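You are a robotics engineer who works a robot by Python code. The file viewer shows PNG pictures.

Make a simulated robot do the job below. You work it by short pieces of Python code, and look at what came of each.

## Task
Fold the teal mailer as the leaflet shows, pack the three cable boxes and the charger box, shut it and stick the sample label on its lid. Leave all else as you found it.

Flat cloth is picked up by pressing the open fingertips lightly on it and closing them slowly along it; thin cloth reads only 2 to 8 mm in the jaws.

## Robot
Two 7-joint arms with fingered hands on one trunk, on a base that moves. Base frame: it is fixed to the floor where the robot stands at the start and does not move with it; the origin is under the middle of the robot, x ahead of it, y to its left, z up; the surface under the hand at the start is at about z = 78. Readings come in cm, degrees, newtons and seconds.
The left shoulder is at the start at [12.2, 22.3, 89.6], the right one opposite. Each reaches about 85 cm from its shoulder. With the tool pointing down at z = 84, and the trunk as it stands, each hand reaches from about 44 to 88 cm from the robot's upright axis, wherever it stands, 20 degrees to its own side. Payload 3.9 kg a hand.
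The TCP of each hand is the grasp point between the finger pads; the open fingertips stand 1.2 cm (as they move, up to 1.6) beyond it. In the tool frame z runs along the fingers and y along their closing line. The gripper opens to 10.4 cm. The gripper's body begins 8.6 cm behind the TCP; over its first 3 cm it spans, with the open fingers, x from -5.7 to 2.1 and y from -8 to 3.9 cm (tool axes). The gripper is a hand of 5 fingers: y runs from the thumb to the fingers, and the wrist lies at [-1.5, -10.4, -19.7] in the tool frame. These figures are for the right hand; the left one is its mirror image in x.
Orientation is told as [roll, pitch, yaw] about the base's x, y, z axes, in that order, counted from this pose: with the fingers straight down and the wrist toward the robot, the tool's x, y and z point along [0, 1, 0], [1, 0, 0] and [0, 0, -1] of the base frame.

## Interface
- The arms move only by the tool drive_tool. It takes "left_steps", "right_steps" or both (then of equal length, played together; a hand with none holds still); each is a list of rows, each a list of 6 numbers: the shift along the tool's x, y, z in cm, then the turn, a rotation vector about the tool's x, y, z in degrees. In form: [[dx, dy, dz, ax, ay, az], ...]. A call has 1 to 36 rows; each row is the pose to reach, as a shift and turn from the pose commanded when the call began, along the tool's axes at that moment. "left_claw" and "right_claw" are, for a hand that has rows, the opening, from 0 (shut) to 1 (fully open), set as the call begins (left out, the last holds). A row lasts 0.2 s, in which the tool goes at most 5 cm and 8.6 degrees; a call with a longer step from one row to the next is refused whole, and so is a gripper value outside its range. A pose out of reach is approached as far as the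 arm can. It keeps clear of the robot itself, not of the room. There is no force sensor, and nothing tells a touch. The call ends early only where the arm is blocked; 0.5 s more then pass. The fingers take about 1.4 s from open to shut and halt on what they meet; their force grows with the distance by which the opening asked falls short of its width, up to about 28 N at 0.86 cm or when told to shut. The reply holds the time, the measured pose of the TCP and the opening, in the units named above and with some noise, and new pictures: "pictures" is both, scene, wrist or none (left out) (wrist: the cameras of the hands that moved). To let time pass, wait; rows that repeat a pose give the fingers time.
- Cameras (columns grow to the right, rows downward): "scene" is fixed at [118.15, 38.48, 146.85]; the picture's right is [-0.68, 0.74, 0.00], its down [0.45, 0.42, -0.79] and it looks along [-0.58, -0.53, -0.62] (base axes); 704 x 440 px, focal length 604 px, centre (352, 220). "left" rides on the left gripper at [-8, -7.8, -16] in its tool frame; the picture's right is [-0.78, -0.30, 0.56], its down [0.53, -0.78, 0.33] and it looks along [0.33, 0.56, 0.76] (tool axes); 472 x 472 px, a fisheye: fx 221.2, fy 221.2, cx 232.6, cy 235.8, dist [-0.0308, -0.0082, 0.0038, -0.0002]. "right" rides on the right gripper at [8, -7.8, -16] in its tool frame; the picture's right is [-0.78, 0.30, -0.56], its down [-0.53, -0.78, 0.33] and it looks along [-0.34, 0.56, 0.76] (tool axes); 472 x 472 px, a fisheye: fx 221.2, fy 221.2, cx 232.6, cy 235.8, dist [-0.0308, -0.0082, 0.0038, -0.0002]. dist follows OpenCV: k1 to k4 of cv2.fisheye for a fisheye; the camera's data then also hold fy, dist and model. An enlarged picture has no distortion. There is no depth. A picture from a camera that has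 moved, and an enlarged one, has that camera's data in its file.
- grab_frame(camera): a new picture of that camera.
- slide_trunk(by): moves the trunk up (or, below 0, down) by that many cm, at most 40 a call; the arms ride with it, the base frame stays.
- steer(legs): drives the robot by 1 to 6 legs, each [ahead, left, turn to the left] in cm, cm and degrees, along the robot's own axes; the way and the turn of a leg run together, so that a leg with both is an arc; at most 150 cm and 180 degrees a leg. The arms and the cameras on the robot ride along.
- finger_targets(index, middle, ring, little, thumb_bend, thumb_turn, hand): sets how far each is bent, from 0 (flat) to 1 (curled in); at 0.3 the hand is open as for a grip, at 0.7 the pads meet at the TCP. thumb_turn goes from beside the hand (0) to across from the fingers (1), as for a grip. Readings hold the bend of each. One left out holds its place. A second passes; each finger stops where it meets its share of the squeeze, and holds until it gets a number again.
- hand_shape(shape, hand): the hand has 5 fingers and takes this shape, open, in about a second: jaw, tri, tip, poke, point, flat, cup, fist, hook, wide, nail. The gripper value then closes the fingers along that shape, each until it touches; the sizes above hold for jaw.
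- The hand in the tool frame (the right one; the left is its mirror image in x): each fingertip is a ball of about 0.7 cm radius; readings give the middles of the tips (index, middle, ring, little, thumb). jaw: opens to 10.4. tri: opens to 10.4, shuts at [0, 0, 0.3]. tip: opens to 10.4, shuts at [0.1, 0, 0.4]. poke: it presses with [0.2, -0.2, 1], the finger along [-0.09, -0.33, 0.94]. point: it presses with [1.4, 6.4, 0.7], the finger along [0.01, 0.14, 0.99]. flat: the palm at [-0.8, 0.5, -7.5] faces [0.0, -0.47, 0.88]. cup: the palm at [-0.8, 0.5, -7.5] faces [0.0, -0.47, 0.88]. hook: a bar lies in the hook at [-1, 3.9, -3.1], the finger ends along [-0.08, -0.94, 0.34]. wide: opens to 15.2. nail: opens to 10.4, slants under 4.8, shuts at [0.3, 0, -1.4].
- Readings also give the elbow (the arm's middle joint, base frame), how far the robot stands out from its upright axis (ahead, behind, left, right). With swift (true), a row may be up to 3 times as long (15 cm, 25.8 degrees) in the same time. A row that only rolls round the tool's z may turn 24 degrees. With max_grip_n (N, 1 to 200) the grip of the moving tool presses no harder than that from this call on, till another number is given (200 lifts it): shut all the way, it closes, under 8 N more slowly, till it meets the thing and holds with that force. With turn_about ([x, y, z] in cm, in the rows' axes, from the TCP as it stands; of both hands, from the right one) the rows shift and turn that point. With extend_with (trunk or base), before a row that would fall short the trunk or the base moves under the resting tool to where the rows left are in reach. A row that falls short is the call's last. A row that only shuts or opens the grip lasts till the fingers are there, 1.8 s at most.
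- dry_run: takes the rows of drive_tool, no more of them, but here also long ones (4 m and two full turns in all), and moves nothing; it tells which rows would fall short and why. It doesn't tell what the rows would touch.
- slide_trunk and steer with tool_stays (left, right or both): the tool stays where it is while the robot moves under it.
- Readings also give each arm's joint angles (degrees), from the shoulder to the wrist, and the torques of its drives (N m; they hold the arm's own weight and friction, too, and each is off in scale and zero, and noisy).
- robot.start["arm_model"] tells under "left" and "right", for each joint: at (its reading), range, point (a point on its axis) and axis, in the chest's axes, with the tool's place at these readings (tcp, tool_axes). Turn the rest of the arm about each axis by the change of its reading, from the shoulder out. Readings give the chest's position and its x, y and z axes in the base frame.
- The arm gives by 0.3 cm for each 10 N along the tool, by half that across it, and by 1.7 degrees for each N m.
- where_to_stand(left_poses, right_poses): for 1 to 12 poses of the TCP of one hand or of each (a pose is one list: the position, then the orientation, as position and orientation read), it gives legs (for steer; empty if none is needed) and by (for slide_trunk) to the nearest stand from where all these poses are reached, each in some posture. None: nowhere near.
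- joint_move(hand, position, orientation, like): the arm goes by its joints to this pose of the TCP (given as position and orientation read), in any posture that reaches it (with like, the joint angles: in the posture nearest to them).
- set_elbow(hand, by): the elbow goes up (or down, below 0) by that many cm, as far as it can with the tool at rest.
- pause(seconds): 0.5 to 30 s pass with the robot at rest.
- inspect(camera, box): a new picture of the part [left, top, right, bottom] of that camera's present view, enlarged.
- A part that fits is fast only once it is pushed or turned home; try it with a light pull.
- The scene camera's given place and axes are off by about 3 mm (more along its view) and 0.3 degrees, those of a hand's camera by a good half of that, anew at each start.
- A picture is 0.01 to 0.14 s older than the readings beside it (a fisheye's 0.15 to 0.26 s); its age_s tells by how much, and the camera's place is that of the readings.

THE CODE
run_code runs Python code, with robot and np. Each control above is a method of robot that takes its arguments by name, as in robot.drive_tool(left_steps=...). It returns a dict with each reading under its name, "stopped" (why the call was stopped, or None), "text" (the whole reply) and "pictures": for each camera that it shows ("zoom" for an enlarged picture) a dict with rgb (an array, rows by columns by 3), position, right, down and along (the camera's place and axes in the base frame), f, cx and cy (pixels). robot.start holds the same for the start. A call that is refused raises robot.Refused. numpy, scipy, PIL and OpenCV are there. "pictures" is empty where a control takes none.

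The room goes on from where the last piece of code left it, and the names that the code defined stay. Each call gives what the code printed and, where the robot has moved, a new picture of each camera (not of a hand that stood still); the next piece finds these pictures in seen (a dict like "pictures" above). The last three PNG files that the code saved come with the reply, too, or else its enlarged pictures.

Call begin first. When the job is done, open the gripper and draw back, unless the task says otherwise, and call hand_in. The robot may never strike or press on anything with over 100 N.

Request:
begin()

```text
The code runs in /workdir/runs/start0.
time: 0.0
left_position: [56.54, 9.52, 107.55]
left_orientation: [0.1, 0.1, 0.0]
left_opening: 10.35
left_shape: jaw
left_bend: [0.3, 0.3, 0.3, 0.3, 0.3, 0.97]
left_fingertips: [[-0.57, 5.85, 0.28], [1.13, 5.82, 0.42], [2.77, 5.99, -0.04], [4.34, 5.74, -1.91], [-0.05, -5.93, 0.17]]
left_joint angles: [144.0, 20.0, -60.0, 77.2, 76.8, -115.3, 52.6]
left_joint torques: [14.6, -0.01, 4.51, -1.19, -0.51, 0.51, 0.1]
left_elbow: [38.82, 31.76, 106.14]
right_position: [38.21, -36.41, 100.95]
right_orientation: [0.1, 0.2, 0.1]
right_opening: 10.36
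right_shape: jaw
right_bend: [0.3, 0.3, 0.3, 0.3, 0.3, 0.97]
right_fingertips: [[0.64, 5.8, 0.29], [-1.12, 5.97, 0.44], [-2.76, 5.89, -0.09], [-4.34, 5.7, -1.85], [-0.02, -5.94, 0.12]]
right_joint angles: [56.3, 121.3, 13.8, 113.4, 121.9, -85.1, 27.1]
right_joint torques: [2.95, 6.6, 3.09, -3.15, -0.44, 0.95, 0.11]
right_elbow: [4.08, -50.22, 105.25]
trunk travel left (down, up): [-5.0, 34.1]
robot x, y, heading: [-0.07, -0.03, 0.1]
stands out: [64.1, 45.7, 39.7, 58.1]
chest position: [8.73, -0.19, 91.15]
chest axes: [[0.9163, 0.0005, -0.4004], [0.0, 1.0, 0.0013], [0.4004, -0.0012, 0.9163]]
at 0 s; pictures: scene, right, left
```

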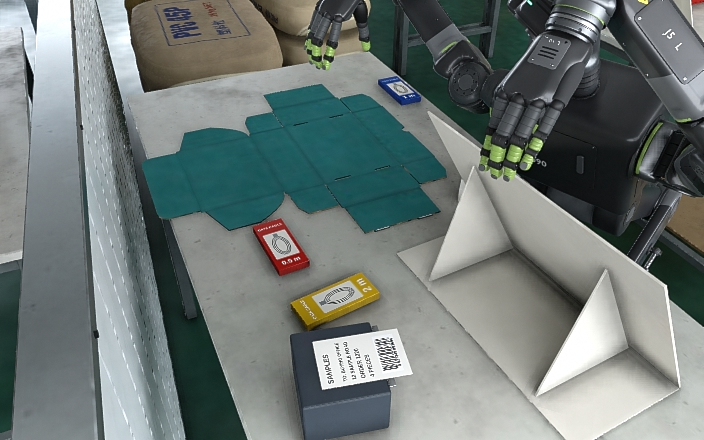

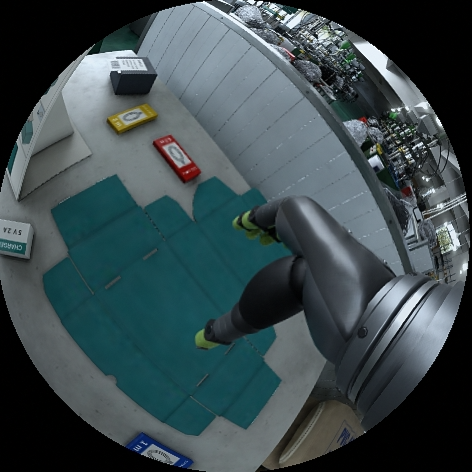

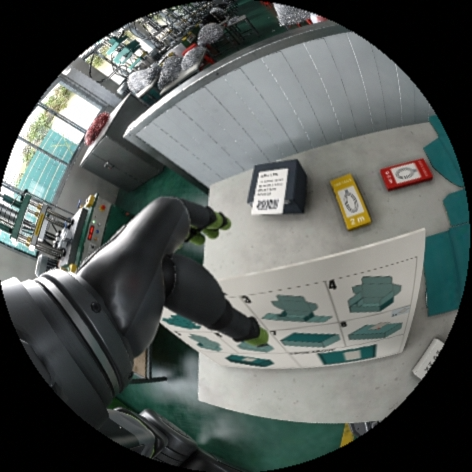

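```python
import numpy as np, json
print({k:(v if k not in('pictures',) else list(v.keys())) for k,v in robot.start.items() if k!='text'})
r=robot.inspect(camera='left',box=[140,220,440,420])
z=r['pictures']['zoom']; print({k:v for k,v in z.items() if k!='rgb'}, z['rgb'].shape)
r=robot.inspect(camera='scene',box=[120,60,470,260])
z=r['pictures']['zoom']; print({k:v for k,v in z.items() if k!='rgb'}, z['rgb'].shape)
print({k:v for k,v in robot.start['pictures']['left'].items() if k!='rgb'})
```

```text
{'stopped': None, 'time': 0.0, 'left_position': [56.54, 9.52, 107.55], 'left_orientation': [0.1, 0.1, 0.0], 'left_opening': 10.35, 'left_shape': 'jaw', 'left_bend': [0.3, 0.3, 0.3, 0.3, 0.3, 0.97], 'left_fingertips': [[-0.57, 5.85, 0.28], [1.13, 5.82, 0.42], [2.77, 5.99, -0.04], [4.34, 5.74, -1.91], [-0.05, -5.93, 0.17]], 'left_joint angles': [144.0, 20.0, -60.0, 77.2, 76.8, -115.3, 52.6], 'left_joint torques': [14.6, -0.01, 4.51, -1.19, -0.51, 0.51, 0.1], 'left_elbow': [38.82, 31.76, 106.14], 'right_position': [38.21, -36.41, 100.95], 'right_orientation': [0.1, 0.2, 0.1], 'right_opening': 10.36, 'right_shape': 'jaw', 'right_bend': [0.3, 0.3, 0.3, 0.3, 0.3, 0.97], 'right_fingertips': [[0.64, 5.8, 0.29], [-1.12, 5.97, 0.44], [-2.76, 5.89, -0.09], [-4.34, 5.7, -1.85], [-0.02, -5.94, 0.12]], 'right_joint angles': [56.3, 121.3, 13.8, 113.4, 121.9, -85.1, 27.1], 'right_joint torques': [2.95, 6.6, 3.09, -3.15, -0.44, 0.95, 0.11], 'right_elbow': [4.08, -50.22, 105.25], 'trunk travel left (down, up)': [-5.0, 34.1], 'robot x, y, heading': [-0.07, -0.03, 0.1], 'stands out': [64.1, 45.7, 39.7, 58.1], 'chest position': [8.73, -0.19, 91.15], 'chest axes': [[0.9163, 0.0005, -0.4004], [0.0, 1.0, 0.0013], [0.4004, -0.0012, 0.9163]], 'pictures': ['scene', 'right', 'left'], 'arm_model': {'left':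 {'at': [144.04, 19.99, -60.04, 77.18, 76.82, -115.3, 52.6], 'range': [[-66.0, 170.0], [-23.0, 147.0], [-147.0, 147.0], [2.0, 144.0], [-164.0, 164.0], [-115.0, 115.0], [-172.0, 172.0]], 'point': [[3.78, 15.47, -0.02], [3.78, 22.42, -0.03], [9.19, 25.79, 7.46], [21.34, 32.01, 25.99], [21.5, 26.1, 33.9], [19.36, 11.36, 48.07], [24.16, 11.35, 45.38]], 'axis': [[-0.0005, -1.0, 0.0012], [-0.8109, 0.0011, 0.5852], [-0.5501, -0.3425, -0.7616], [0.8022, -0.4701, -0.368], [0.1041, 0.7172, -0.6891], [-0.3894, -0.6081, -0.6918], [-0.8719, 0.0012, 0.4898]], 'slides': [False, False, False, False, False, False, False], 'tcp': [36.85, 9.83, 34.21], 'tool_axes': [[0.0006, 1.0, -0.0015], [0.9158, 0.0001, 0.4016], [0.4016, -0.0016, -0.9158]]}, 'right': {'at': [56.27, 121.3, 13.8, 113.42, 121.94, -85.09, 27.08], 'range': [[-66.0, 170.0], [-23.0, 147.0], [-147.0, 147.0], [2.0, 144.0], [-164.0, 164.0], [-115.0, 115.0], [-172.0, 172.0]], 'point': [[3.76, -15.24, 0.02], [3.76, -22.19, 0.02], [-0.5, -30.58, 2.86], [-9.7, -49.91, 11.32], [-5.27, -46.99, 19.65], [5.2, -37.65, 34.68], [10.0, -37.66, 31.99]], 'axis': [[-0.0005, -1.0, 0.0012], [-0.5533, -0.0007, -0.833], [-0.4332, -0.8539, 0.2885], [-0.8229, 0.5053, 0.2598], [0.5095, 0.4539, 0.731], [0.2219, -0.8901, 0.398], [0.8719, -0.0016, -0.4897]], 'slides': [False, False, False, False, False, False, False], 'tcp': [22.69, -36.19, 20.81], 'tool_axes': [[0.0011, 1.0, -0.0012], [0.9158, -0.0006, 0.4016], [0.4016, -0.0016, -0.9158]]}}}
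{'position': array([ 48.72,   1.38, 123.71]), 'right': array([-0.2966, -0.7744, -0.5589]), 'down': array([-0.7778,  0.5355, -0.3292]), 'along': array([ 0.5543,  0.3371, -0.7611]), 'f': 169.1, 'cx': 109.2, 'cy': 109.2, 'age_s': 0.249} (472, 472, 3)
{'position': array([118.15,  38.48, 146.85]), 'right': array([-0.6778,  0.7352,  0.    ]), 'down': array([ 0.4538,  0.4183, -0.7868]), 'along': array([-0.5785, -0.5333, -0.6172]), 'f': 1215.8, 'cx': 466.7, 'cy': 340.7, 'age_s': 0.027} (440, 704, 3)
{'position': array([ 48.72,   1.38, 123.71]), 'right': array([-0.2966, -0.7744, -0.5589]), 'down': array([-0.7778,  0.5355, -0.3292]), 'along': array([ 0.5543,  0.3371, -0.7611]), 'f': 221.2, 'cx': 232.6, 'cy': 235.8, 'fy': 221.2, 'dist': array([-0.0308, -0.0082,  0.0038, -0.0002]), 'model': 'fisheye', 'age_s': 0.249}
at 0 s; pictures: 002_zoom.png, 003_zoom.png
```

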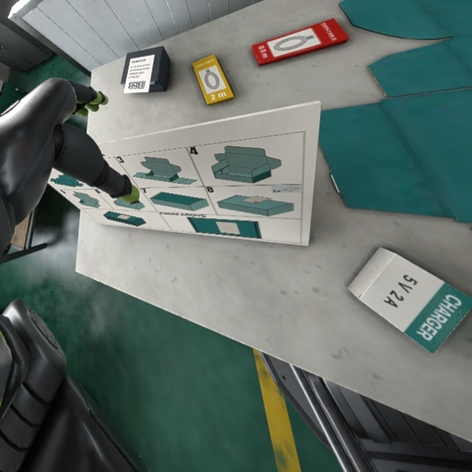

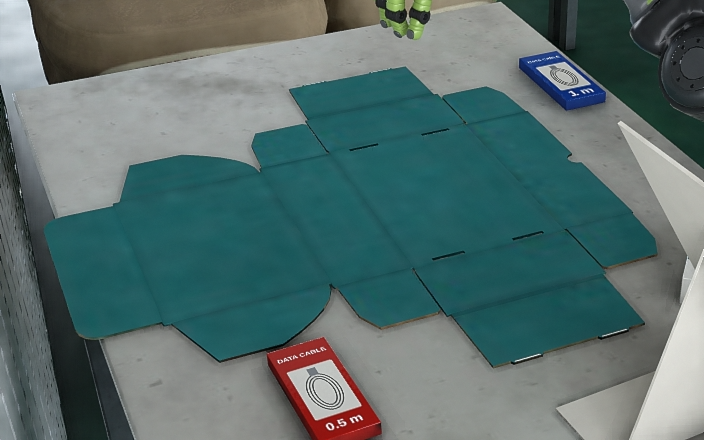

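```python
import numpy as np, cv2, time
from scipy.spatial.transform import Rotation as Rot
from PIL import Image
np.set_printoptions(precision=2,suppress=True,linewidth=160)
R0=np.array([[0,1,0],[1,0,0],[0,0,-1.]]).T
def RfromO(o): return Rot.from_euler('xyz',o,degrees=True).as_matrix()@R0
def OfromR(R): return Rot.from_matrix(R@R0.T).as_euler('xyz',degrees=True)
def ray(p,u,v):
    if p.get('model')=='fisheye':
        K=np.array([[p['f'],0,p['cx']],[0,p['fy'],p['cy']],[0,0,1.]])
        xd=(u-p['cx'])/p['f']; yd=(v-p['cy'])/p['fy']; td=np.hypot(xd,yd); t=td; k=p['dist']
        for i in range(20):
            t=td/(1+k[0]*t**2+k[1]*t**4+k[2]*t**6+k[3]*t**8)
        s=np.sin(t)/max(td,1e-9); d=np.array([xd*s,yd*s,np.cos(t)])
    else:
        d=np.array([(u-p['cx'])/p['f'],(v-p['cy'])/p['f'],1.])
    d=d[0]*np.array(p['right'])+d[1]*np.array(p['down'])+d[2]*np.array(p['along'])
    return np.array(p['position'],float),d/np.linalg.norm(d)
def onz(p,u,v,z=78.):
    o,d=ray(p,u,v); return o+d*(z-o[2])/d[2]
def proj(p,X):
    X=np.atleast_2d(np.array(X,float))-np.array(p['position'])
    c=np.stack([X@np.array(p['right']),X@np.array(p['down']),X@np.array(p['along'])],-1)
    if p.get('model')=='fisheye':
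        r=np.hypot(c[:,0],c[:,1]); t=np.arctan2(r,c[:,2]); k=p['dist']
        td=t*(1+k[0]*t**2+k[1]*t**4+k[2]*t**6+k[3]*t**8); s=td/np.maximum(r,1e-9)
        return np.stack([c[:,0]*s*p['f']+p['cx'],c[:,1]*s*p['fy']+p['cy']],-1)
    return np.stack([c[:,0]/c[:,2]*p['f']+p['cx'],c[:,1]/c[:,2]*p['f']+p['cy']],-1)
def tri(*obs):
    A=np.zeros((3,3));b=np.zeros(3);L=[]
    for p,u,v in obs:
        o,d=ray(p,u,v);M=np.eye(3)-np.outer(d,d);A+=M;b+=M@o;L.append((o,M))
    X=np.linalg.solve(A,b); return X,[round(float(np.linalg.norm(M@(X-o))),2) for o,M in L]
P0=robot.start['pictures']
S,Lc,Rc=P0['scene'],P0['left'],P0['right']
print('leaflet top right',tri((S,428,111),(Lc,426,228)))
for n,(u,v) in dict(lt=(666,286),lb=(680,386),b1=(398,254),tab1=(128,97),tab2=(361,52)).items(): print(n,onz(S,u,v))
def ortho(p,x0,x1,y0,y1,z=78.,s=10):
    # top view: up = +x, left = +y
    xs=np.arange(x1,x0,-1/s); ys=np.arange(y1,y0,-1/s)
    X,Y=np.meshgrid(xs,ys,indexing='ij')
    uv=proj(p,np.stack([X.ravel(),Y.ravel(),np.full(X.size,z)],-1)).astype(np.float32)
    im=cv2.remap(p['rgb'],uv[:,0].reshape(X.shape),uv[:,1].reshape(X.shape),cv2.INTER_CUBIC)
    im=np.ascontiguousarray(im)
    st=10 if (x1-x0)>45 else 5
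    for x in range(int(np.ceil(x0/st))*st,int(x1)+1,st):
        r=int(round((x1-x)*s)); cv2.line(im,(0,r),(12,r),(255,255,0),1); cv2.putText(im,str(x),(14,r+4),0,0.4,(255,255,0),1)
    for y in range(int(np.ceil(y0/st))*st,int(y1)+1,st):
        c=int(round((y1-y)*s)); cv2.line(im,(c,0),(c,12),(255,255,0),1); cv2.putText(im,str(y),(c-10,24),0,0.4,(255,255,0),1)
    for x in range(int(np.ceil(x0/st))*st,int(x1)+1,st):
        for y in range(int(np.ceil(y0/st))*st,int(y1)+1,st):
            cv2.circle(im,(int(round((y1-y)*s)),int(round((x1-x)*s))),1,(255,0,0),-1)
    return im
def save(im,n): Image.fromarray(im).save(n)
save(ortho(S,20,100,-70,40,s=9),'o_s.png'); save(ortho(Rc,20,100,-70,40,s=9),'o_r.png')
```

```text
leaflet top right (array([ 51.66,  -7.52, 104.45]), [0.04, 0.04])
lt [31.87 28.13 78.  ]
lb [50.26 36.87 78.  ]
b1 [55.22 -8.76 78.  ]
tab1 [ 54.94 -95.72  78.  ]
tab2 [ -5.34 -71.86  78.  ]
at 0 s; pictures: o_s.png, o_r.png
```

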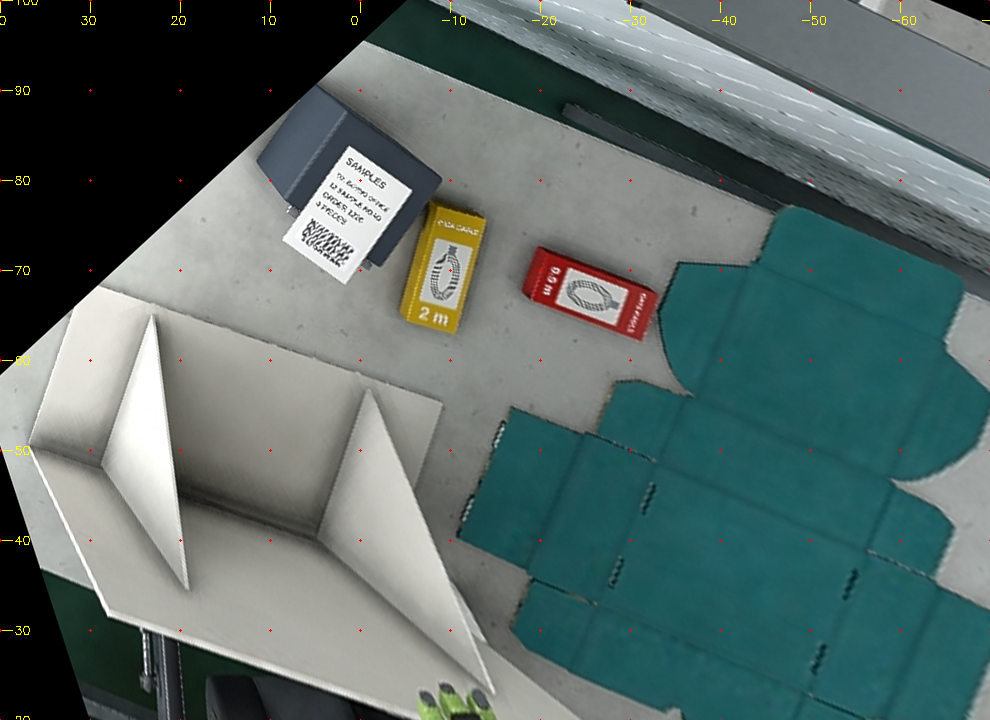

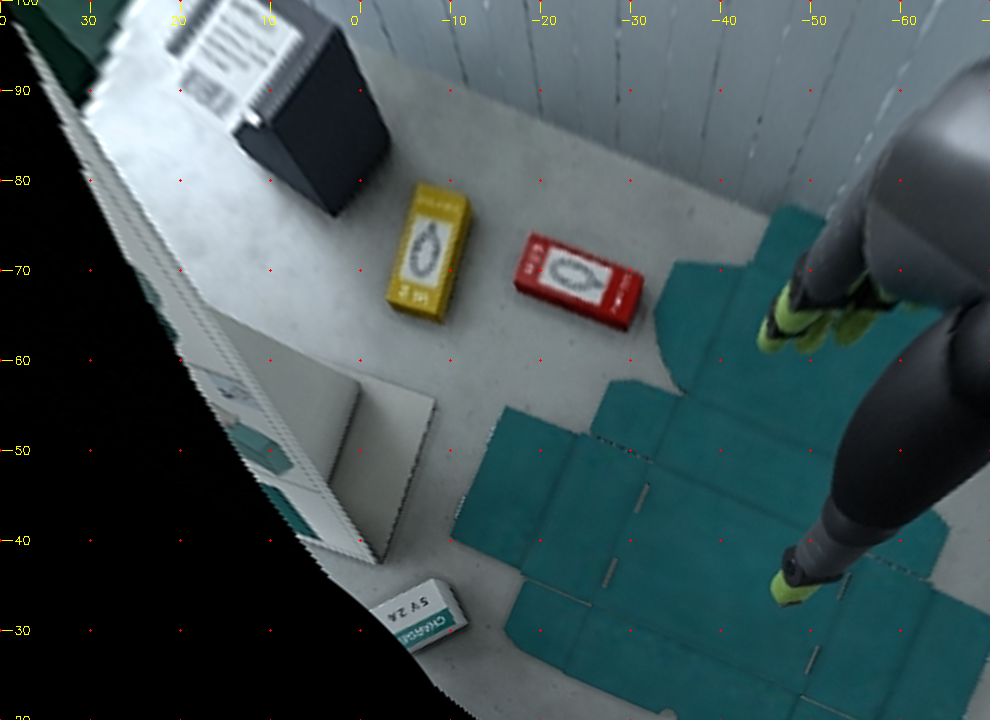

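```python
st=dict(robot.start)
cmd={}
def meas(h,r=None):
    r=r or st
    return np.array(r[h+'_position'],float),RfromO(r[h+'_orientation'])
def upd(r):
    for k,v in r.items():
        if k not in('pictures','text'): st[k]=v
    return r
def sync(h=None):
    for hh in ([h] if h else ['left','right']): cmd[hh]=meas(hh)
sync()
def rel(p0,Ra,p,R):
    return list(Ra.T@(p-p0))+list(Rot.from_matrix(Ra.T@R).as_rotvec(degrees=True))
def asR(o):
    o=np.array(o,float); return o if o.shape==(3,3) else RfromO(o)
def nseg(a,b,v,w):
    return max(1,int(np.ceil(max(np.linalg.norm(b[0]-a[0])/v,Rot.from_matrix(a[1].T@b[1]).magnitude()*57.2958/w)-1e-6)))
def lerp(a,b,t):
    rv=Rot.from_matrix(a[1].T@b[1]).as_rotvec()
    return (a[0]+(b[0]-a[0])*t,a[1]@Rot.from_rotvec(rv*t).as_matrix())
def norm_wp(h,W):
    out=[];prev=cmd[h]
    for p,o in W:
        q=(np.array(p,float) if p is not None else prev[0], asR(o) if o is not None else prev[1]); out.append(q);prev=q
    return out
def plan(left=None,right=None,v=4.,w=8.):
    H={h:norm_wp(h,W) for h,W in(('left',left),('right',right)) if W is not None}
    n=max(len(W) for W in H.values())
    for h in H: H[h]+= [H[h][-1]]*(n-len(H[h]))
    out={h:[] for h in H}; prev={h:cmd[h] for h in H}
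    for i in range(n):
        k=max(nseg(prev[h],H[h][i],v,w) for h in H)
        for h in H:
            out[h]+=[lerp(prev[h],H[h][i],(j+1)/k) for j in range(k)]; prev[h]=H[h][i]
    return out
def show(hs=('left','right'),full=False):
    for h in hs:
        p,R=meas(h); e=p-cmd[h][0]; a=Rot.from_matrix(R@cmd[h][1].T).as_rotvec(degrees=True)
        print(h,'pos',p,'ori',st[h+'_orientation'],'open',st[h+'_opening'],'err',e,a,'q',st[h+'_joint angles'],'elb',st[h+'_elbow'])
        if full: print('   bend',st[h+'_bend'],'tips',st[h+'_fingertips'],'tq',st[h+'_joint torques'])
def go(left=None,right=None,v=4.,w=8.,lc=None,rc=None,hold=0,quiet=False,**kw):
    P=plan(left,right,v,w)
    for h in P: P[h]+=[P[h][-1]]*hold
    n=len(next(iter(P.values()))); r=None
    for i in range(0,n,36):
        a=dict(kw)
        for h in P:
            a[h+'_steps']=[[float(x) for x in rel(*cmd[h],*q)] for q in P[h][i:i+36]]
        if i==0:
            if lc is not None:a['left_claw']=lc
            if rc is not None:a['right_claw']=rc
        r=upd(robot.drive_tool(**a))
        if r['stopped']:
            print('STOPPED',r['stopped']); 
            for h in P:
                print('  target',h,P[h][min(i+35,n-1)][0]); sync(h)
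            break
        for h in P: cmd[h]=P[h][min(i+35,n-1)]
    if not quiet: show(list(P))
    return r
def dry(left=None,right=None):
    a={}
    for h,W in(('left',left),('right',right)):
        if W is not None: a[h+'_steps']=[[float(x) for x in rel(*cmd[h],*q)] for q in norm_wp(h,W)]
    r=robot.dry_run(**a); print(r['text']); return r
dry(left=[([44,24,108],[0,0,0])])
dry(left=[([44,24,110],[0,-20,-20])])
dry(left=[([42,32,110],[0,-20,-30])])
```

```text
every row is in reach
left fingertips at the last pose, as now bent (base frame): [[49.6, 23.5, 107.8], [49.7, 25.2, 107.7], [49.8, 26.9, 108.1], [49.5, 28.4, 110.0], [37.9, 24.1, 107.8]]
every row is in reach
left fingertips at the last pose, as now bent (base frame): [[48.8, 21.7, 111.8], [49.5, 23.2, 111.7], [50.1, 24.8, 112.1], [49.7, 26.6, 113.8], [38.7, 26.0, 107.8]]
every row is in reach
left fingertips at the last pose, as now bent (base frame): [[46.3, 28.8, 111.8], [47.3, 30.3, 111.7], [48.1, 31.7, 112.1], [48.1, 33.5, 113.8], [37.1, 34.9, 107.8]]
at 0 s; pictures: scene
```

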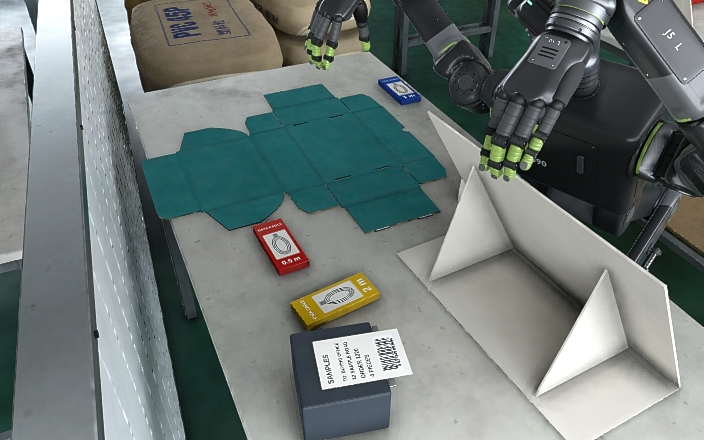

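```python
go(left=[([54,14,112],[0,0,0]),([42,30,108],[0,-20,-30])])
p=robot.grab_frame(camera='left')['pictures']['left']
print(p['position'])
```

```text
left pos [ 41.93  30.03 108.2 ] ori [0.0, -20.1, -29.9] open 10.35 err [-0.07  0.03  0.2 ] [-0.05 -0.09  0.1 ] q [143.1, 70.8, -46.5, 106.0, 109.0, -97.7, 20.0] elb [22.26, 52.75, 96.67]
[ 26.85  29.35 120.72]
at 3 s; pictures: scene, left
```

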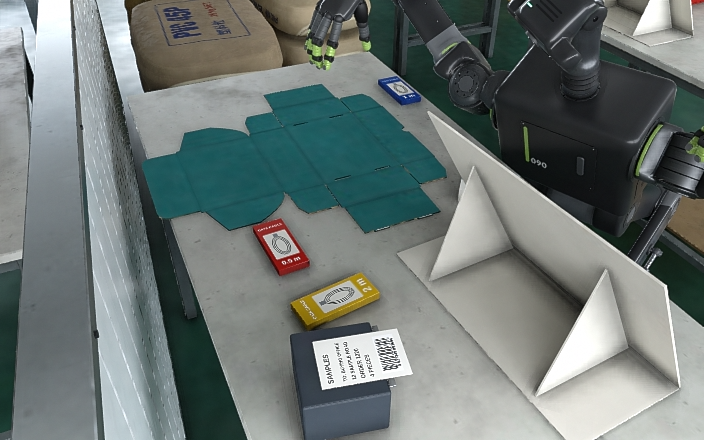

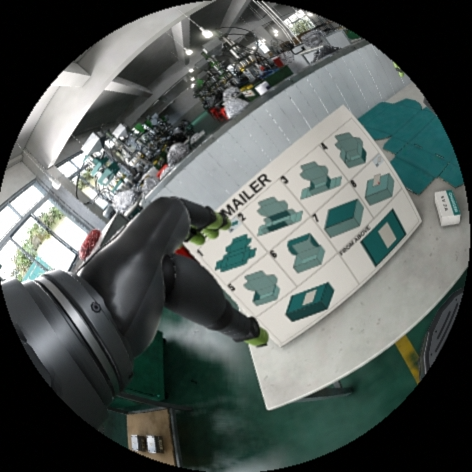

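```python
def zoom(cam,box): return robot.inspect(camera=cam,box=[int(b) for b in box])['pictures']['zoom']
def planeview(p,O,ex,ey,w,h,s):
    a=np.arange(0,w,1/s); b=np.arange(0,h,1/s); B,A=np.meshgrid(b,a,indexing='ij')
    X=O+A.reshape(-1,1)*ex+B.reshape(-1,1)*ey
    uv=proj(p,X).astype(np.float32)
    return cv2.remap(p['rgb'],uv[:,0].reshape(A.shape),uv[:,1].reshape(A.shape),cv2.INTER_CUBIC)
pL=seen['left']
TR=np.array([51.66,-7.52,104.45]); BR=onz(pL,417,225,78.2); BL=onz(pL,279,347,78.2); print(BR,BL)
ex=(BR-BL)/np.linalg.norm(BR-BL); W=np.linalg.norm(BR-BL); ey=BR-TR; Hh=np.linalg.norm(ey); ey/=Hh; O=TR-ex*W
print(W,Hh,ex@ey)
def mosaic(cam,O,ex,ey,W,Hh,nx,ny,s):
    base=robot.grab_frame(camera=cam)['pictures'][cam]
    rows=[]
    for j in range(ny):
        row=[]
        for i in range(nx):
            o=O+ex*W*i/nx+ey*Hh*j/ny
            c=np.array([o+ex*W/nx*a+ey*Hh/ny*b for a in(0,.5,1) for b in(0,.5,1)])
            uv=proj(base,c); lo=uv.min(0)-4; hi=uv.max(0)+4
            m=(lo+hi)/2; hw=max(hi-lo)/2*1.1
            Hs,Ws=base['rgb'].shape[:2]
            box=[max(0,m[0]-hw),max(0,m[1]-hw),min(Ws,m[0]+hw),min(Hs,m[1]+hw)]
            row.append(planeview(zoom(cam,box),o,ex,ey,W/nx,Hh/ny,s))
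        rows.append(np.hstack(row))
    return np.vstack(rows)
im=mosaic('left',O,ex,ey,W,Hh,4,3,36); save(im,'leaf.png')
```

```text
[38.56 -1.7  78.2 ] [51.75 37.27 78.2 ]
41.14344201267114 29.90800807277038 -0.04388288389346085
at 3 s; pictures: leaf.png
```

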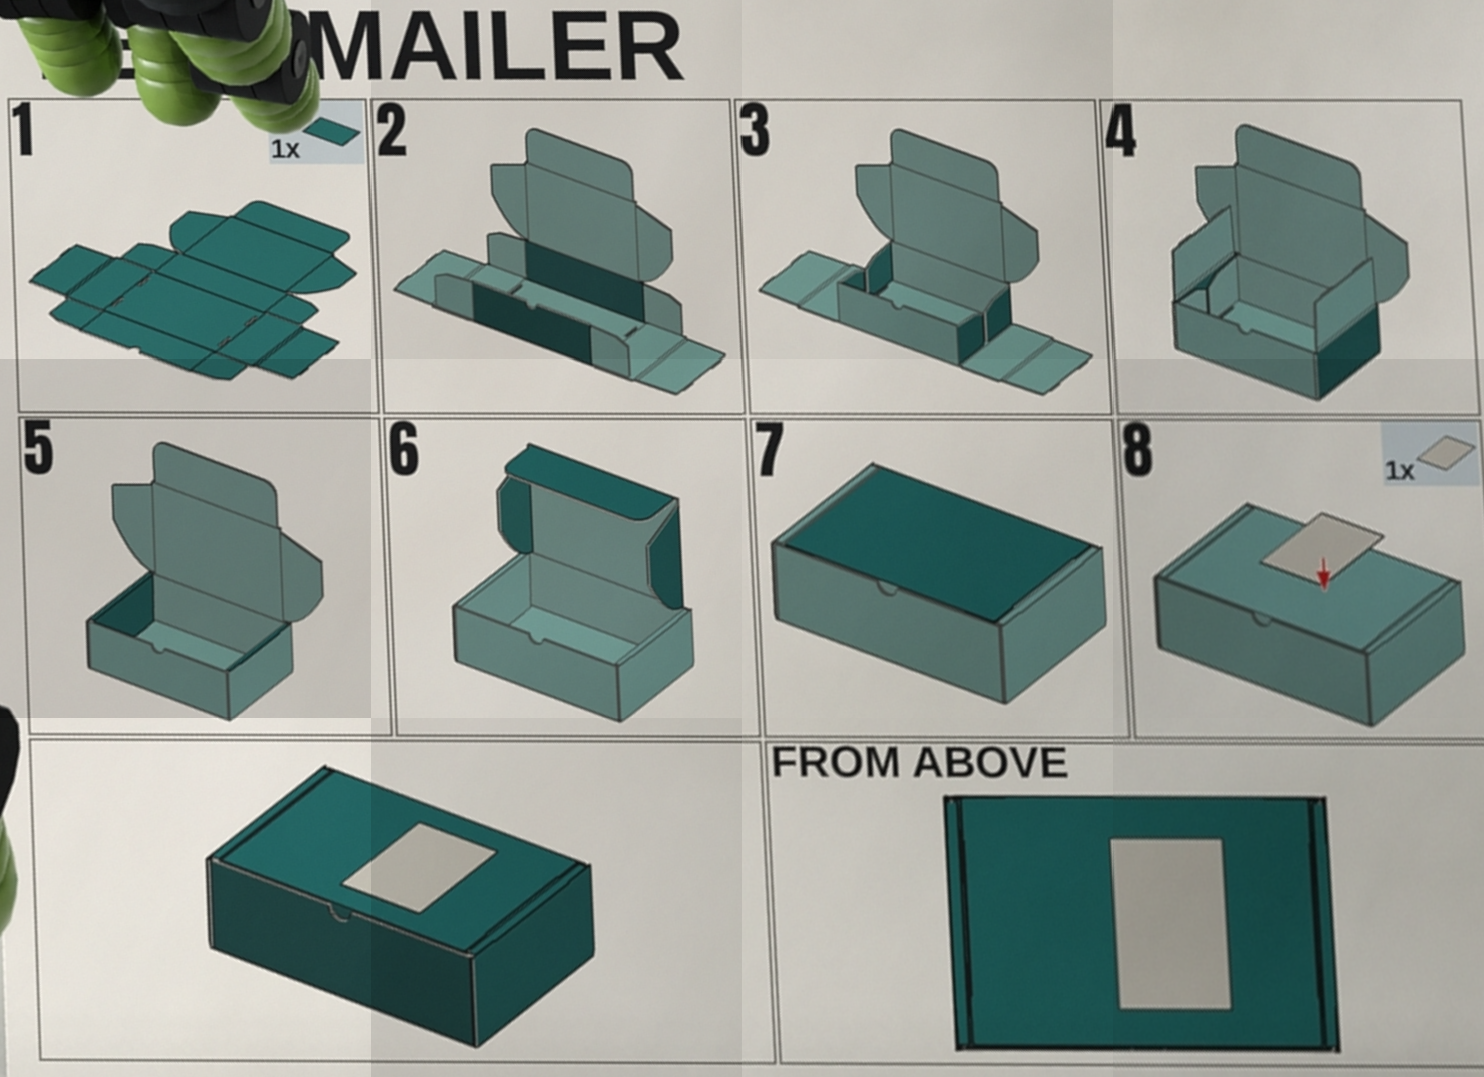

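```python
im=mosaic('left',O+ex*W*0.48+ey*Hh*0.66,ex,ey,W*0.52,Hh*0.34,2,1,60); save(im,'leafA.png')
im=mosaic('left',O+ex*W*0.25+ey*Hh*0.08,ex,ey,W*0.75,Hh*0.32,3,1,50); save(im,'leafB.png')
im=mosaic('left',O+ex*W*0.0+ey*Hh*0.38,ex,ey,W*0.75,Hh*0.32,3,1,50); save(im,'leafC.png')
```

```text
at 3 s; pictures: leafA.png, leafB.png, leafC.png
```

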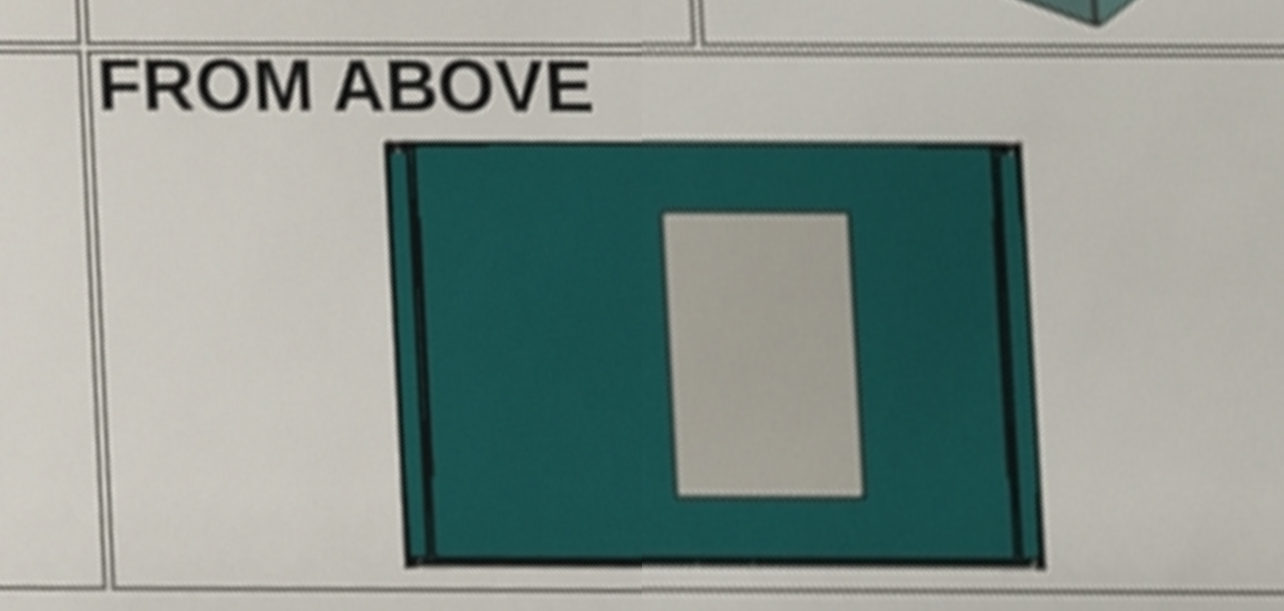

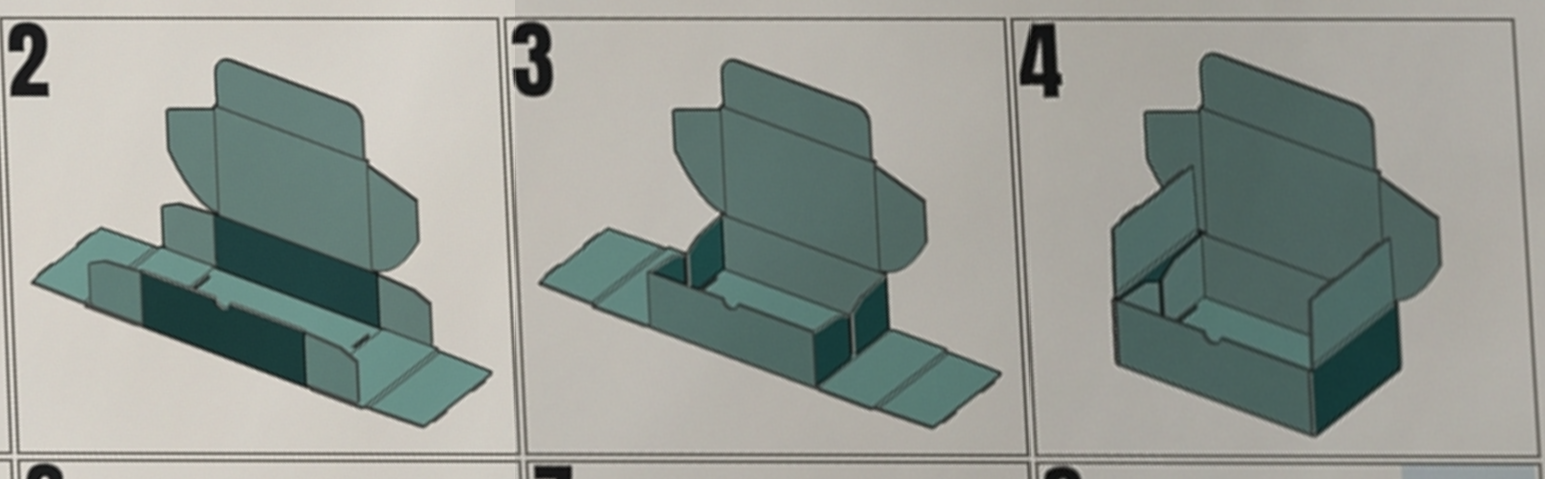

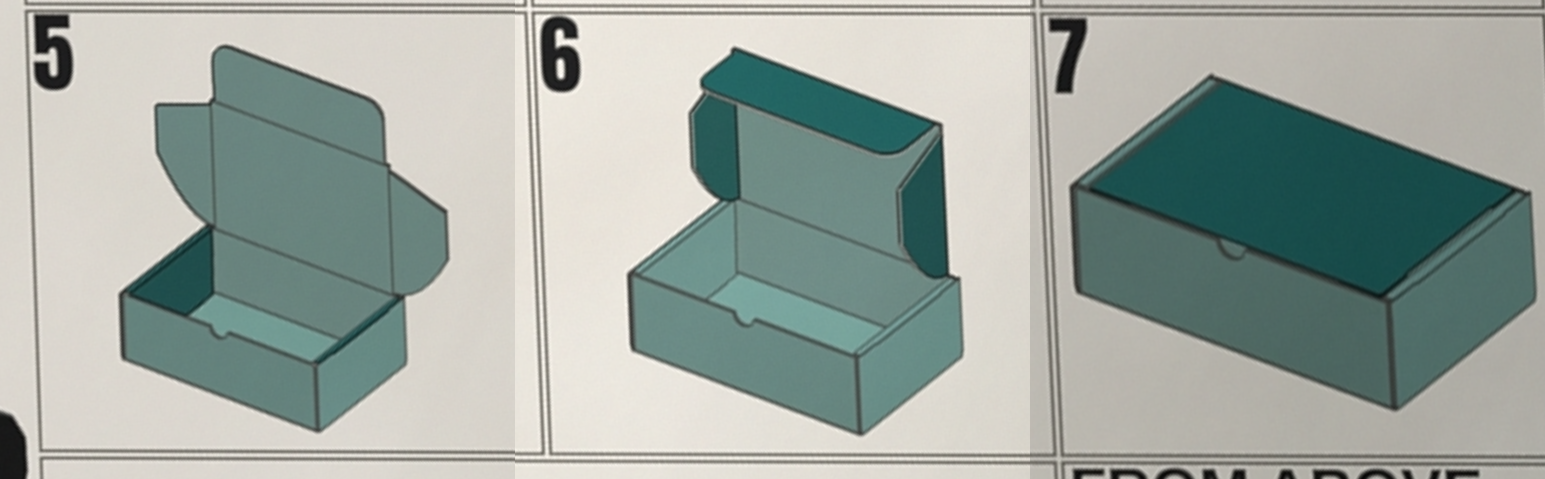

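```python
def rz(a): return Rot.from_euler('z',a,degrees=True).as_matrix()
class Fr:
    def __init__(s,o,a): s.o=np.array(o,float); s.a=a; s.R=rz(a)
    def P(s,*p): return s.o+s.R@np.array(p if len(p)==3 else p[0],float)
    def inv(s,X): return (np.array(X,float)-s.o)@s.R
    def O(s,*o): return s.R@asR(o if len(o)==3 else o[0])
def top(cam,F,x0,x1,y0,y1,z=0.,s=16,nx=2,ny=2,st_=5):
    im=mosaic(cam,F.P(x1,y1,z),F.R@[0,-1,0],F.R@[-1,0,0],y1-y0,x1-x0,nx,ny,s); im=np.ascontiguousarray(im)
    for x in range(int(np.ceil(x0/st_))*st_,int(np.floor(x1))+1,st_):
        r=int(round((x1-x)*s)); cv2.putText(im,str(x),(2,r+4),0,0.4,(255,255,0),1)
        for y in range(int(np.ceil(y0/st_))*st_,int(np.floor(y1))+1,st_):
            cv2.circle(im,(int(round((y1-y)*s)),r),1,(255,0,0),-1)
    for y in range(int(np.ceil(y0/st_))*st_,int(np.floor(y1))+1,st_):
        c=int(round((y1-y)*s)); cv2.putText(im,str(y),(c-10,12),0,0.4,(255,255,0),1)
    return im
B=Fr([34.8,-41,78],-22)
save(top('scene',B,-24,48,-36,36,z=0.2,s=15,nx=3,ny=3),'t1.png')
```

```text
at 3 s; pictures: t1.png
```

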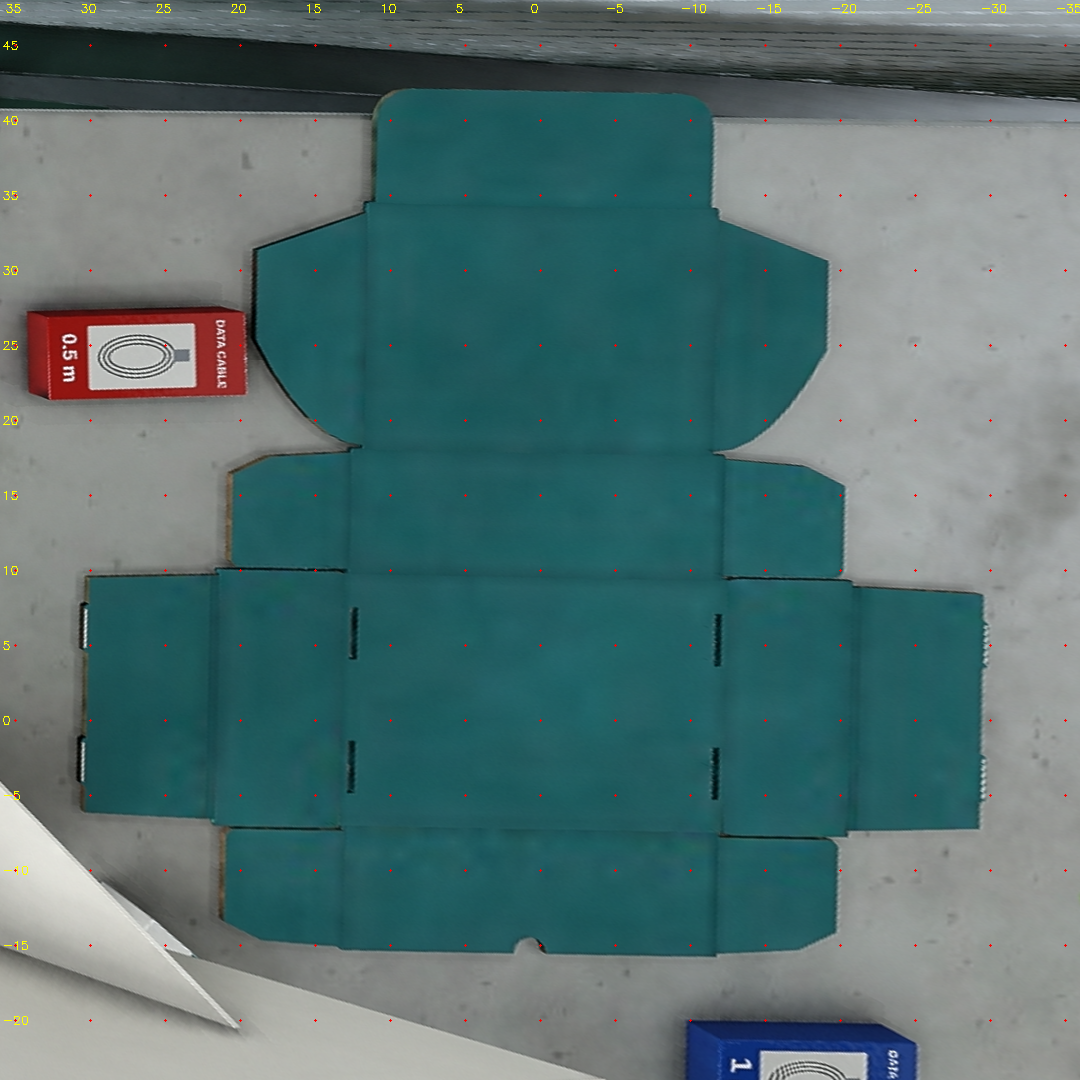

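```python
B=Fr(B.P(1.15,0.4,0),-23.1); print(B.o, 'robot in B',B.inv([0,0,78]))
S=robot.grab_frame(camera='scene')['pictures']['scene']
for n,(u,v) in dict(a=(604,28),b=(703,75),c=(128,97),d=(361,52),e=(704,330),f=(247,440)).items(): print(n,B.inv(onz(S,u,v)))
save(zoom('scene',[420,0,704,178])['rgb'],'a.png')
save(zoom('scene',[270,300,430,400])['rgb'],'b.png')
save(zoom('scene',[280,150,450,256])['rgb'],'c.png')
```

```text
[ 36.02 -41.06  78.  ] robot in B [-49.24  23.64   0.  ]
a [-102.55  -30.57    0.  ]
b [-102.41    6.68    0.  ]
c [ 38.85 -42.85   0.  ]
d [-25.95 -44.55   0.  ]
e [-28.81  71.33   0.  ]
f [38.84 60.89  0.  ]
at 3 s; pictures: a.png, b.png, c.png
```

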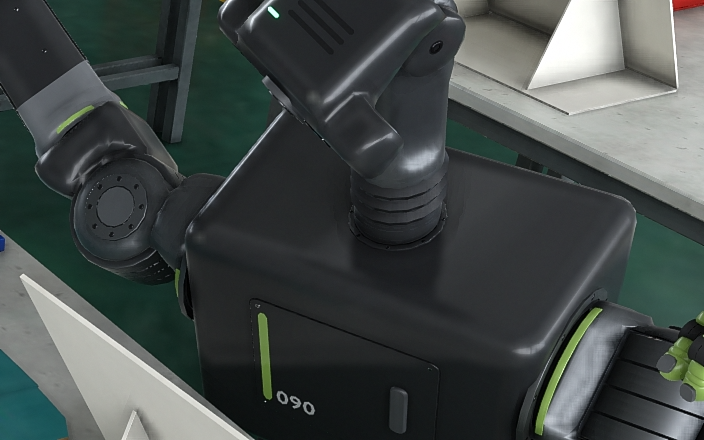

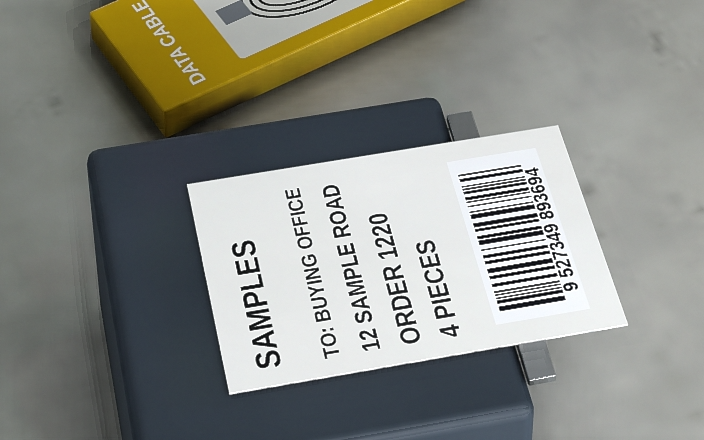

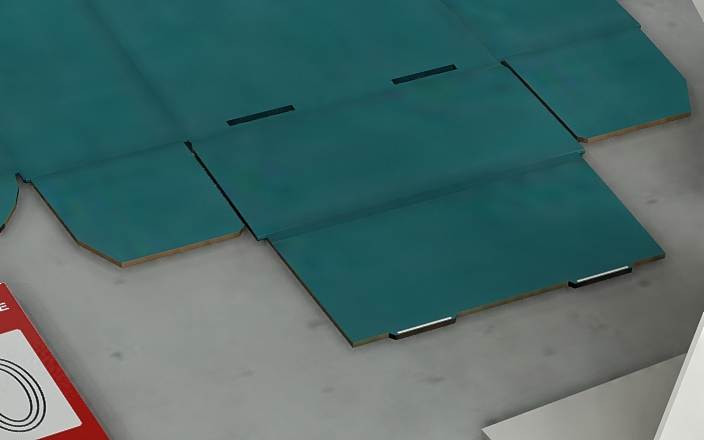

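```python
r=upd(robot.slide_trunk(by=15)); print(r['text']); sync()
```

```text
time: 5.3
left_position: [41.87, 30.17, 123.07]
left_orientation: [-0.3, -20.2, -30.0]
left_opening: 10.35
left_shape: jaw
left_bend: [0.3, 0.3, 0.3, 0.3, 0.3, 0.97]
left_fingertips: [[-0.57, 5.85, 0.28], [1.13, 5.82, 0.42], [2.77, 5.99, -0.04], [4.34, 5.74, -1.91], [-0.05, -5.93, 0.17]]
left_joint angles: [102.0, 62.2, -27.2, 103.9, 95.5, -98.5, 15.2]
left_joint torques: [10.29, -1.11, 3.82, -1.48, -0.17, 1.02, 0.1]
left_elbow: [20.55, 50.56, 110.68]
right_position: [38.21, -36.34, 115.94]
right_orientation: [0.0, 0.3, 0.2]
right_opening: 10.36
right_shape: jaw
right_bend: [0.3, 0.3, 0.3, 0.3, 0.3, 0.97]
right_fingertips: [[0.64, 5.8, 0.29], [-1.12, 5.97, 0.44], [-2.76, 5.89, -0.09], [-4.34, 5.7, -1.85], [-0.02, -5.94, 0.12]]
right_joint angles: [22.3, 120.2, 19.7, 110.3, 114.9, -76.0, 28.2]
right_joint torques: [7.06, 7.15, 3.57, -3.05, -0.56, 0.78, 0.15]
right_elbow: [2.26, -50.05, 124.82]
trunk travel left (down, up): [-20.0, 19.1]
robot x, y, heading: [-0.07, -0.03, 0.1]
stands out: [49.2, 41.5, 58.6, 58.2]
chest position: [0.91, 0.04, 108.32]
chest axes: [[0.9912, 0.0, -0.1327], [0.0, 1.0, -0.0001], [0.1327, 0.0001, 0.9912]]
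at 5 s; pictures: scene, right, left
```

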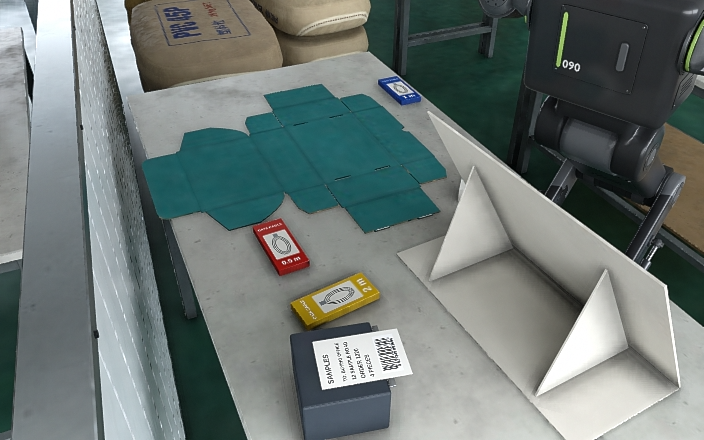

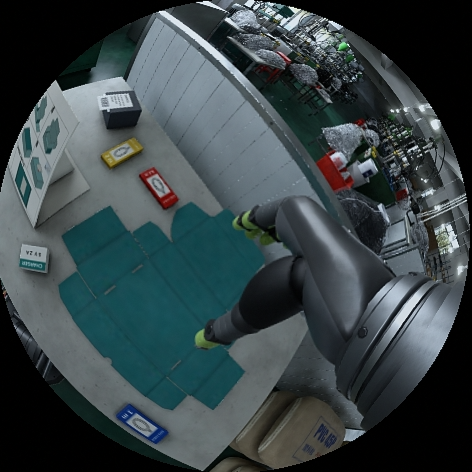

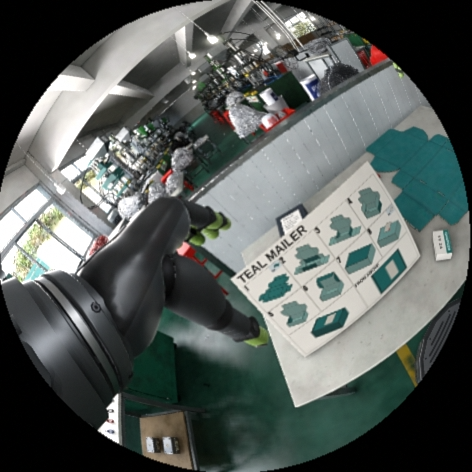

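```python
r=upd(robot.steer(legs=[[0,0,-23.2],[-2.5,-23.6,0]])); sync(); print(r['stopped'],r['robot x, y, heading'],r['stands out'], B.inv(list(r['robot x, y, heading'][:2])+[78])); show()
```

```text
None [-11.89, -20.92, -23.1] [49.0, 41.6, 58.5, 58.3] [-51.97  -0.27   0.  ]
left pos [ 38.55  -9.51 123.14] ori [-0.1, -20.1, -53.1] open 10.35 err [0. 0. 0.] [0. 0. 0.] q [102.2, 62.2, -27.2, 103.9, 95.5, -98.5, 15.3] elb [27.41, 18.02, 110.79]
right pos [  9.1  -69.18 115.85] ori [0.1, 0.1, -23.0] open 10.36 err [0. 0. 0.] [0. 0. 0.] q [22.5, 120.1, 19.6, 110.5, 114.8, -76.0, 28.3] elb [-29.37, -68.11, 124.74]
at 9 s; pictures: scene, right, left
```

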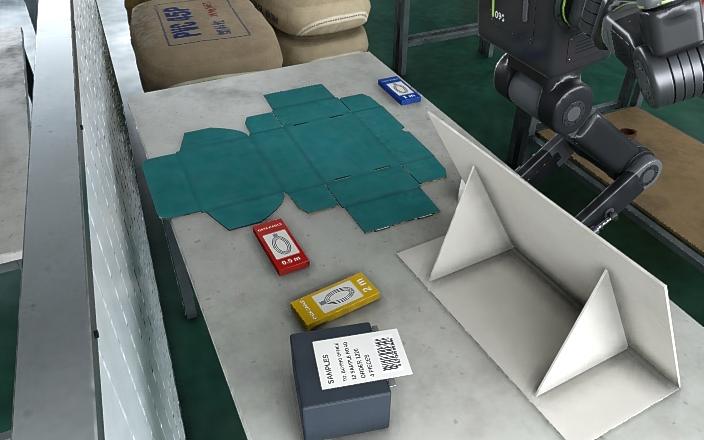

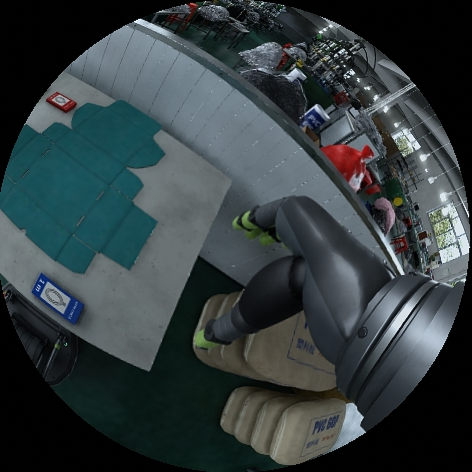

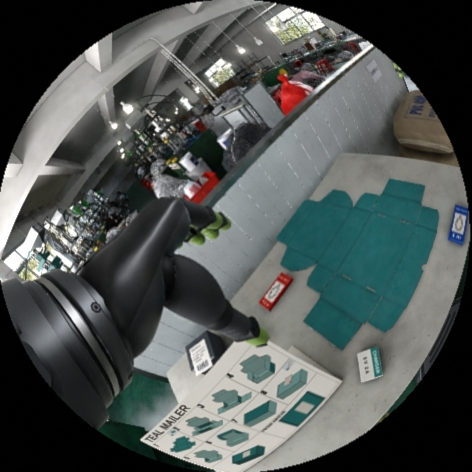

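```python
T=Fr(B.o,B.a)
def meas(h,r=None):
    r=r or st
    return T.inv(r[h+'_position']),T.R.T@RfromO(r[h+'_orientation'])
sync()
def tips(h):
    p,R=meas(h); return p+np.array(st[h+'_fingertips'])@R.T
def show(hs=('left','right'),full=False):
    for h in hs:
        p,R=meas(h); e=p-cmd[h][0]; a=Rot.from_matrix(R@cmd[h][1].T).as_rotvec(degrees=True)
        print(h,'pos',p,'ori',OfromR(R).round(1),'open',st[h+'_opening'],'err',e,a.round(1),'q',np.round(st[h+'_joint angles']).astype(int),'elb',T.inv(st[h+'_elbow']).round(0))
        if full: print('   bend',st[h+'_bend'],'tips',tips(h).round(2).tolist(),'tq',st[h+'_joint torques'])
AM=robot.start['arm_model']
def chestT():
    return T.inv(st['chest position']), T.R.T@np.array(st['chest axes']).T
def fk(h,q,ch=None):
    m=AM[h]; R=np.eye(3); t=np.zeros(3); pts=[];ax=[]
    for i in range(7):
        a=np.array(m['axis'][i]);a/=np.linalg.norm(a); c=np.array(m['point'][i])
        pts.append(R@c+t); ax.append(R@a)
        Ri=Rot.from_rotvec(a*np.radians(q[i]-m['at'][i])).as_matrix()
        t=t+R@(c-Ri@c); R=R@Ri
    cp,cR=ch or chestT()
    return cp+cR@(R@np.array(m['tcp'])+t), cR@R@np.array(m['tool_axes']).T, cp+np.array(pts)@cR.T, np.array(ax)@cR.T
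for h in('left','right'):
    p,R,pts,ax=fk(h,st[h+'_joint angles']); print(p,meas(h)[0],OfromR(R),pts[3],T.inv(st[h+'_elbow']))
def jac(h,q,ch=None):
    p,R,pts,ax=fk(h,q,ch); return np.vstack([np.cross(ax,p-pts).T,ax.T]),p,R,pts
def ik(h,p,o,q0=None,ch=None,n=80):
    Rg=asR(o); q=np.array(q0 if q0 is not None else st[h+'_joint angles'],float); rg=np.array(AM[h]['range']); mid=rg.mean(1); half=(rg[:,1]-rg[:,0])/2
    for i in range(n):
        J,pp,R,pts=jac(h,q,ch); e=np.r_[np.array(p)-pp,20*Rot.from_matrix(Rg@R.T).as_rotvec()]; J[3:]*=20
        Ji=J.T@np.linalg.inv(J@J.T+2*np.eye(6)); u=(q-mid)/half
        dq=Ji@e+(np.eye(7)-np.linalg.pinv(J)@J)@(-0.15*u**5)
        dq*=min(1,0.3/np.abs(dq).max()); q=np.clip(q+np.degrees(dq),rg[:,0],rg[:,1])
    return q,np.linalg.norm(e),pts
r=upd(robot.hand_shape(shape='nail',hand='right')); show(['right'],True); print(st['right_fingertips'])
dry(right=[([5,-5,12],[0,0,60])]); 
for o in([0,0,0],[0,0,45],[0,0,90],[0,-30,0],[0,-45,90]):
    print(o,*ik('right',[0,-5,5],o)[:2])
```

```text
[-10.37  30.16  45.2 ] [-10.05  30.01  45.14] [ -0.17 -20.38 -30.01] [-31.36  50.89  32.8 ] [-31.1   50.97  32.79]
[-14.06 -36.33  37.95] [-13.73 -36.43  37.85] [ 0.01 -0.06  0.04] [-49.87 -50.27  46.65] [-49.53 -50.53  46.74]
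right pos [-13.82 -36.23  37.89] ori [ 0.2  0.1 -0.1] open 9.9 err [-0.1   0.2   0.04] [ 0.1 -0.  -0.2] q [ 22 120  20 110 115 -76  28] elb [-50. -50.  47.]
   bend [0.31, 0.9, 0.93, 0.92, 0.33, 0.97] tips [[-8.01, -36.29, 37.54], [-14.12, -37.08, 42.24], [-14.52, -38.73, 43.08], [-14.69, -39.84, 43.46], [-19.76, -36.24, 37.78]] tq [6.58, 7.91, 3.79, -3.13, -0.45, 0.9, 0.11]
[[-0.05, 5.81, 0.34], [-0.84, -0.31, -4.35], [-2.49, -0.7, -5.2], [-3.59, -0.87, -5.58], [-0.02, -5.94, 0.12]]
right hand would fall short: row 1 (row 1: joint 1, 2 at its end (1 is at the shoulder); short by 1.7 cm and 2.0 degrees; another posture of the arm reaches the last pose; with extend_with the robot looks for a place from which the rows are in reach)
right fingertips at the last pose, as now bent (base frame): [[43.3, -44.1, 89.8], [39.0, -48.5, 94.4], [39.6, -50.0, 95.3], [40.1, -51.0, 95.7], [34.0, -51.2, 89.9]]
[0, 0, 0] [-66.   147.    60.69 109.27  56.48 -63.94  99.63] 8.260866282665436
[0, 0, 45] [-62.52 147.    53.82 103.62  76.78 -28.64  39.48] 2.7320076485977007
[0, 0, 90] [-66.   147.    61.08  84.86 137.66 -43.39 -58.74] 6.025905726826102
[0, -30, 0] [-66.   147.    52.7  123.47  14.82 -88.12 126.58] 13.713739809566178
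[0, -45, 90] [ -66.    131.89   78.32   91.25  164.    -41.78 -109.64] 26.28845010980749
at 10 s; pictures: scene, right
```

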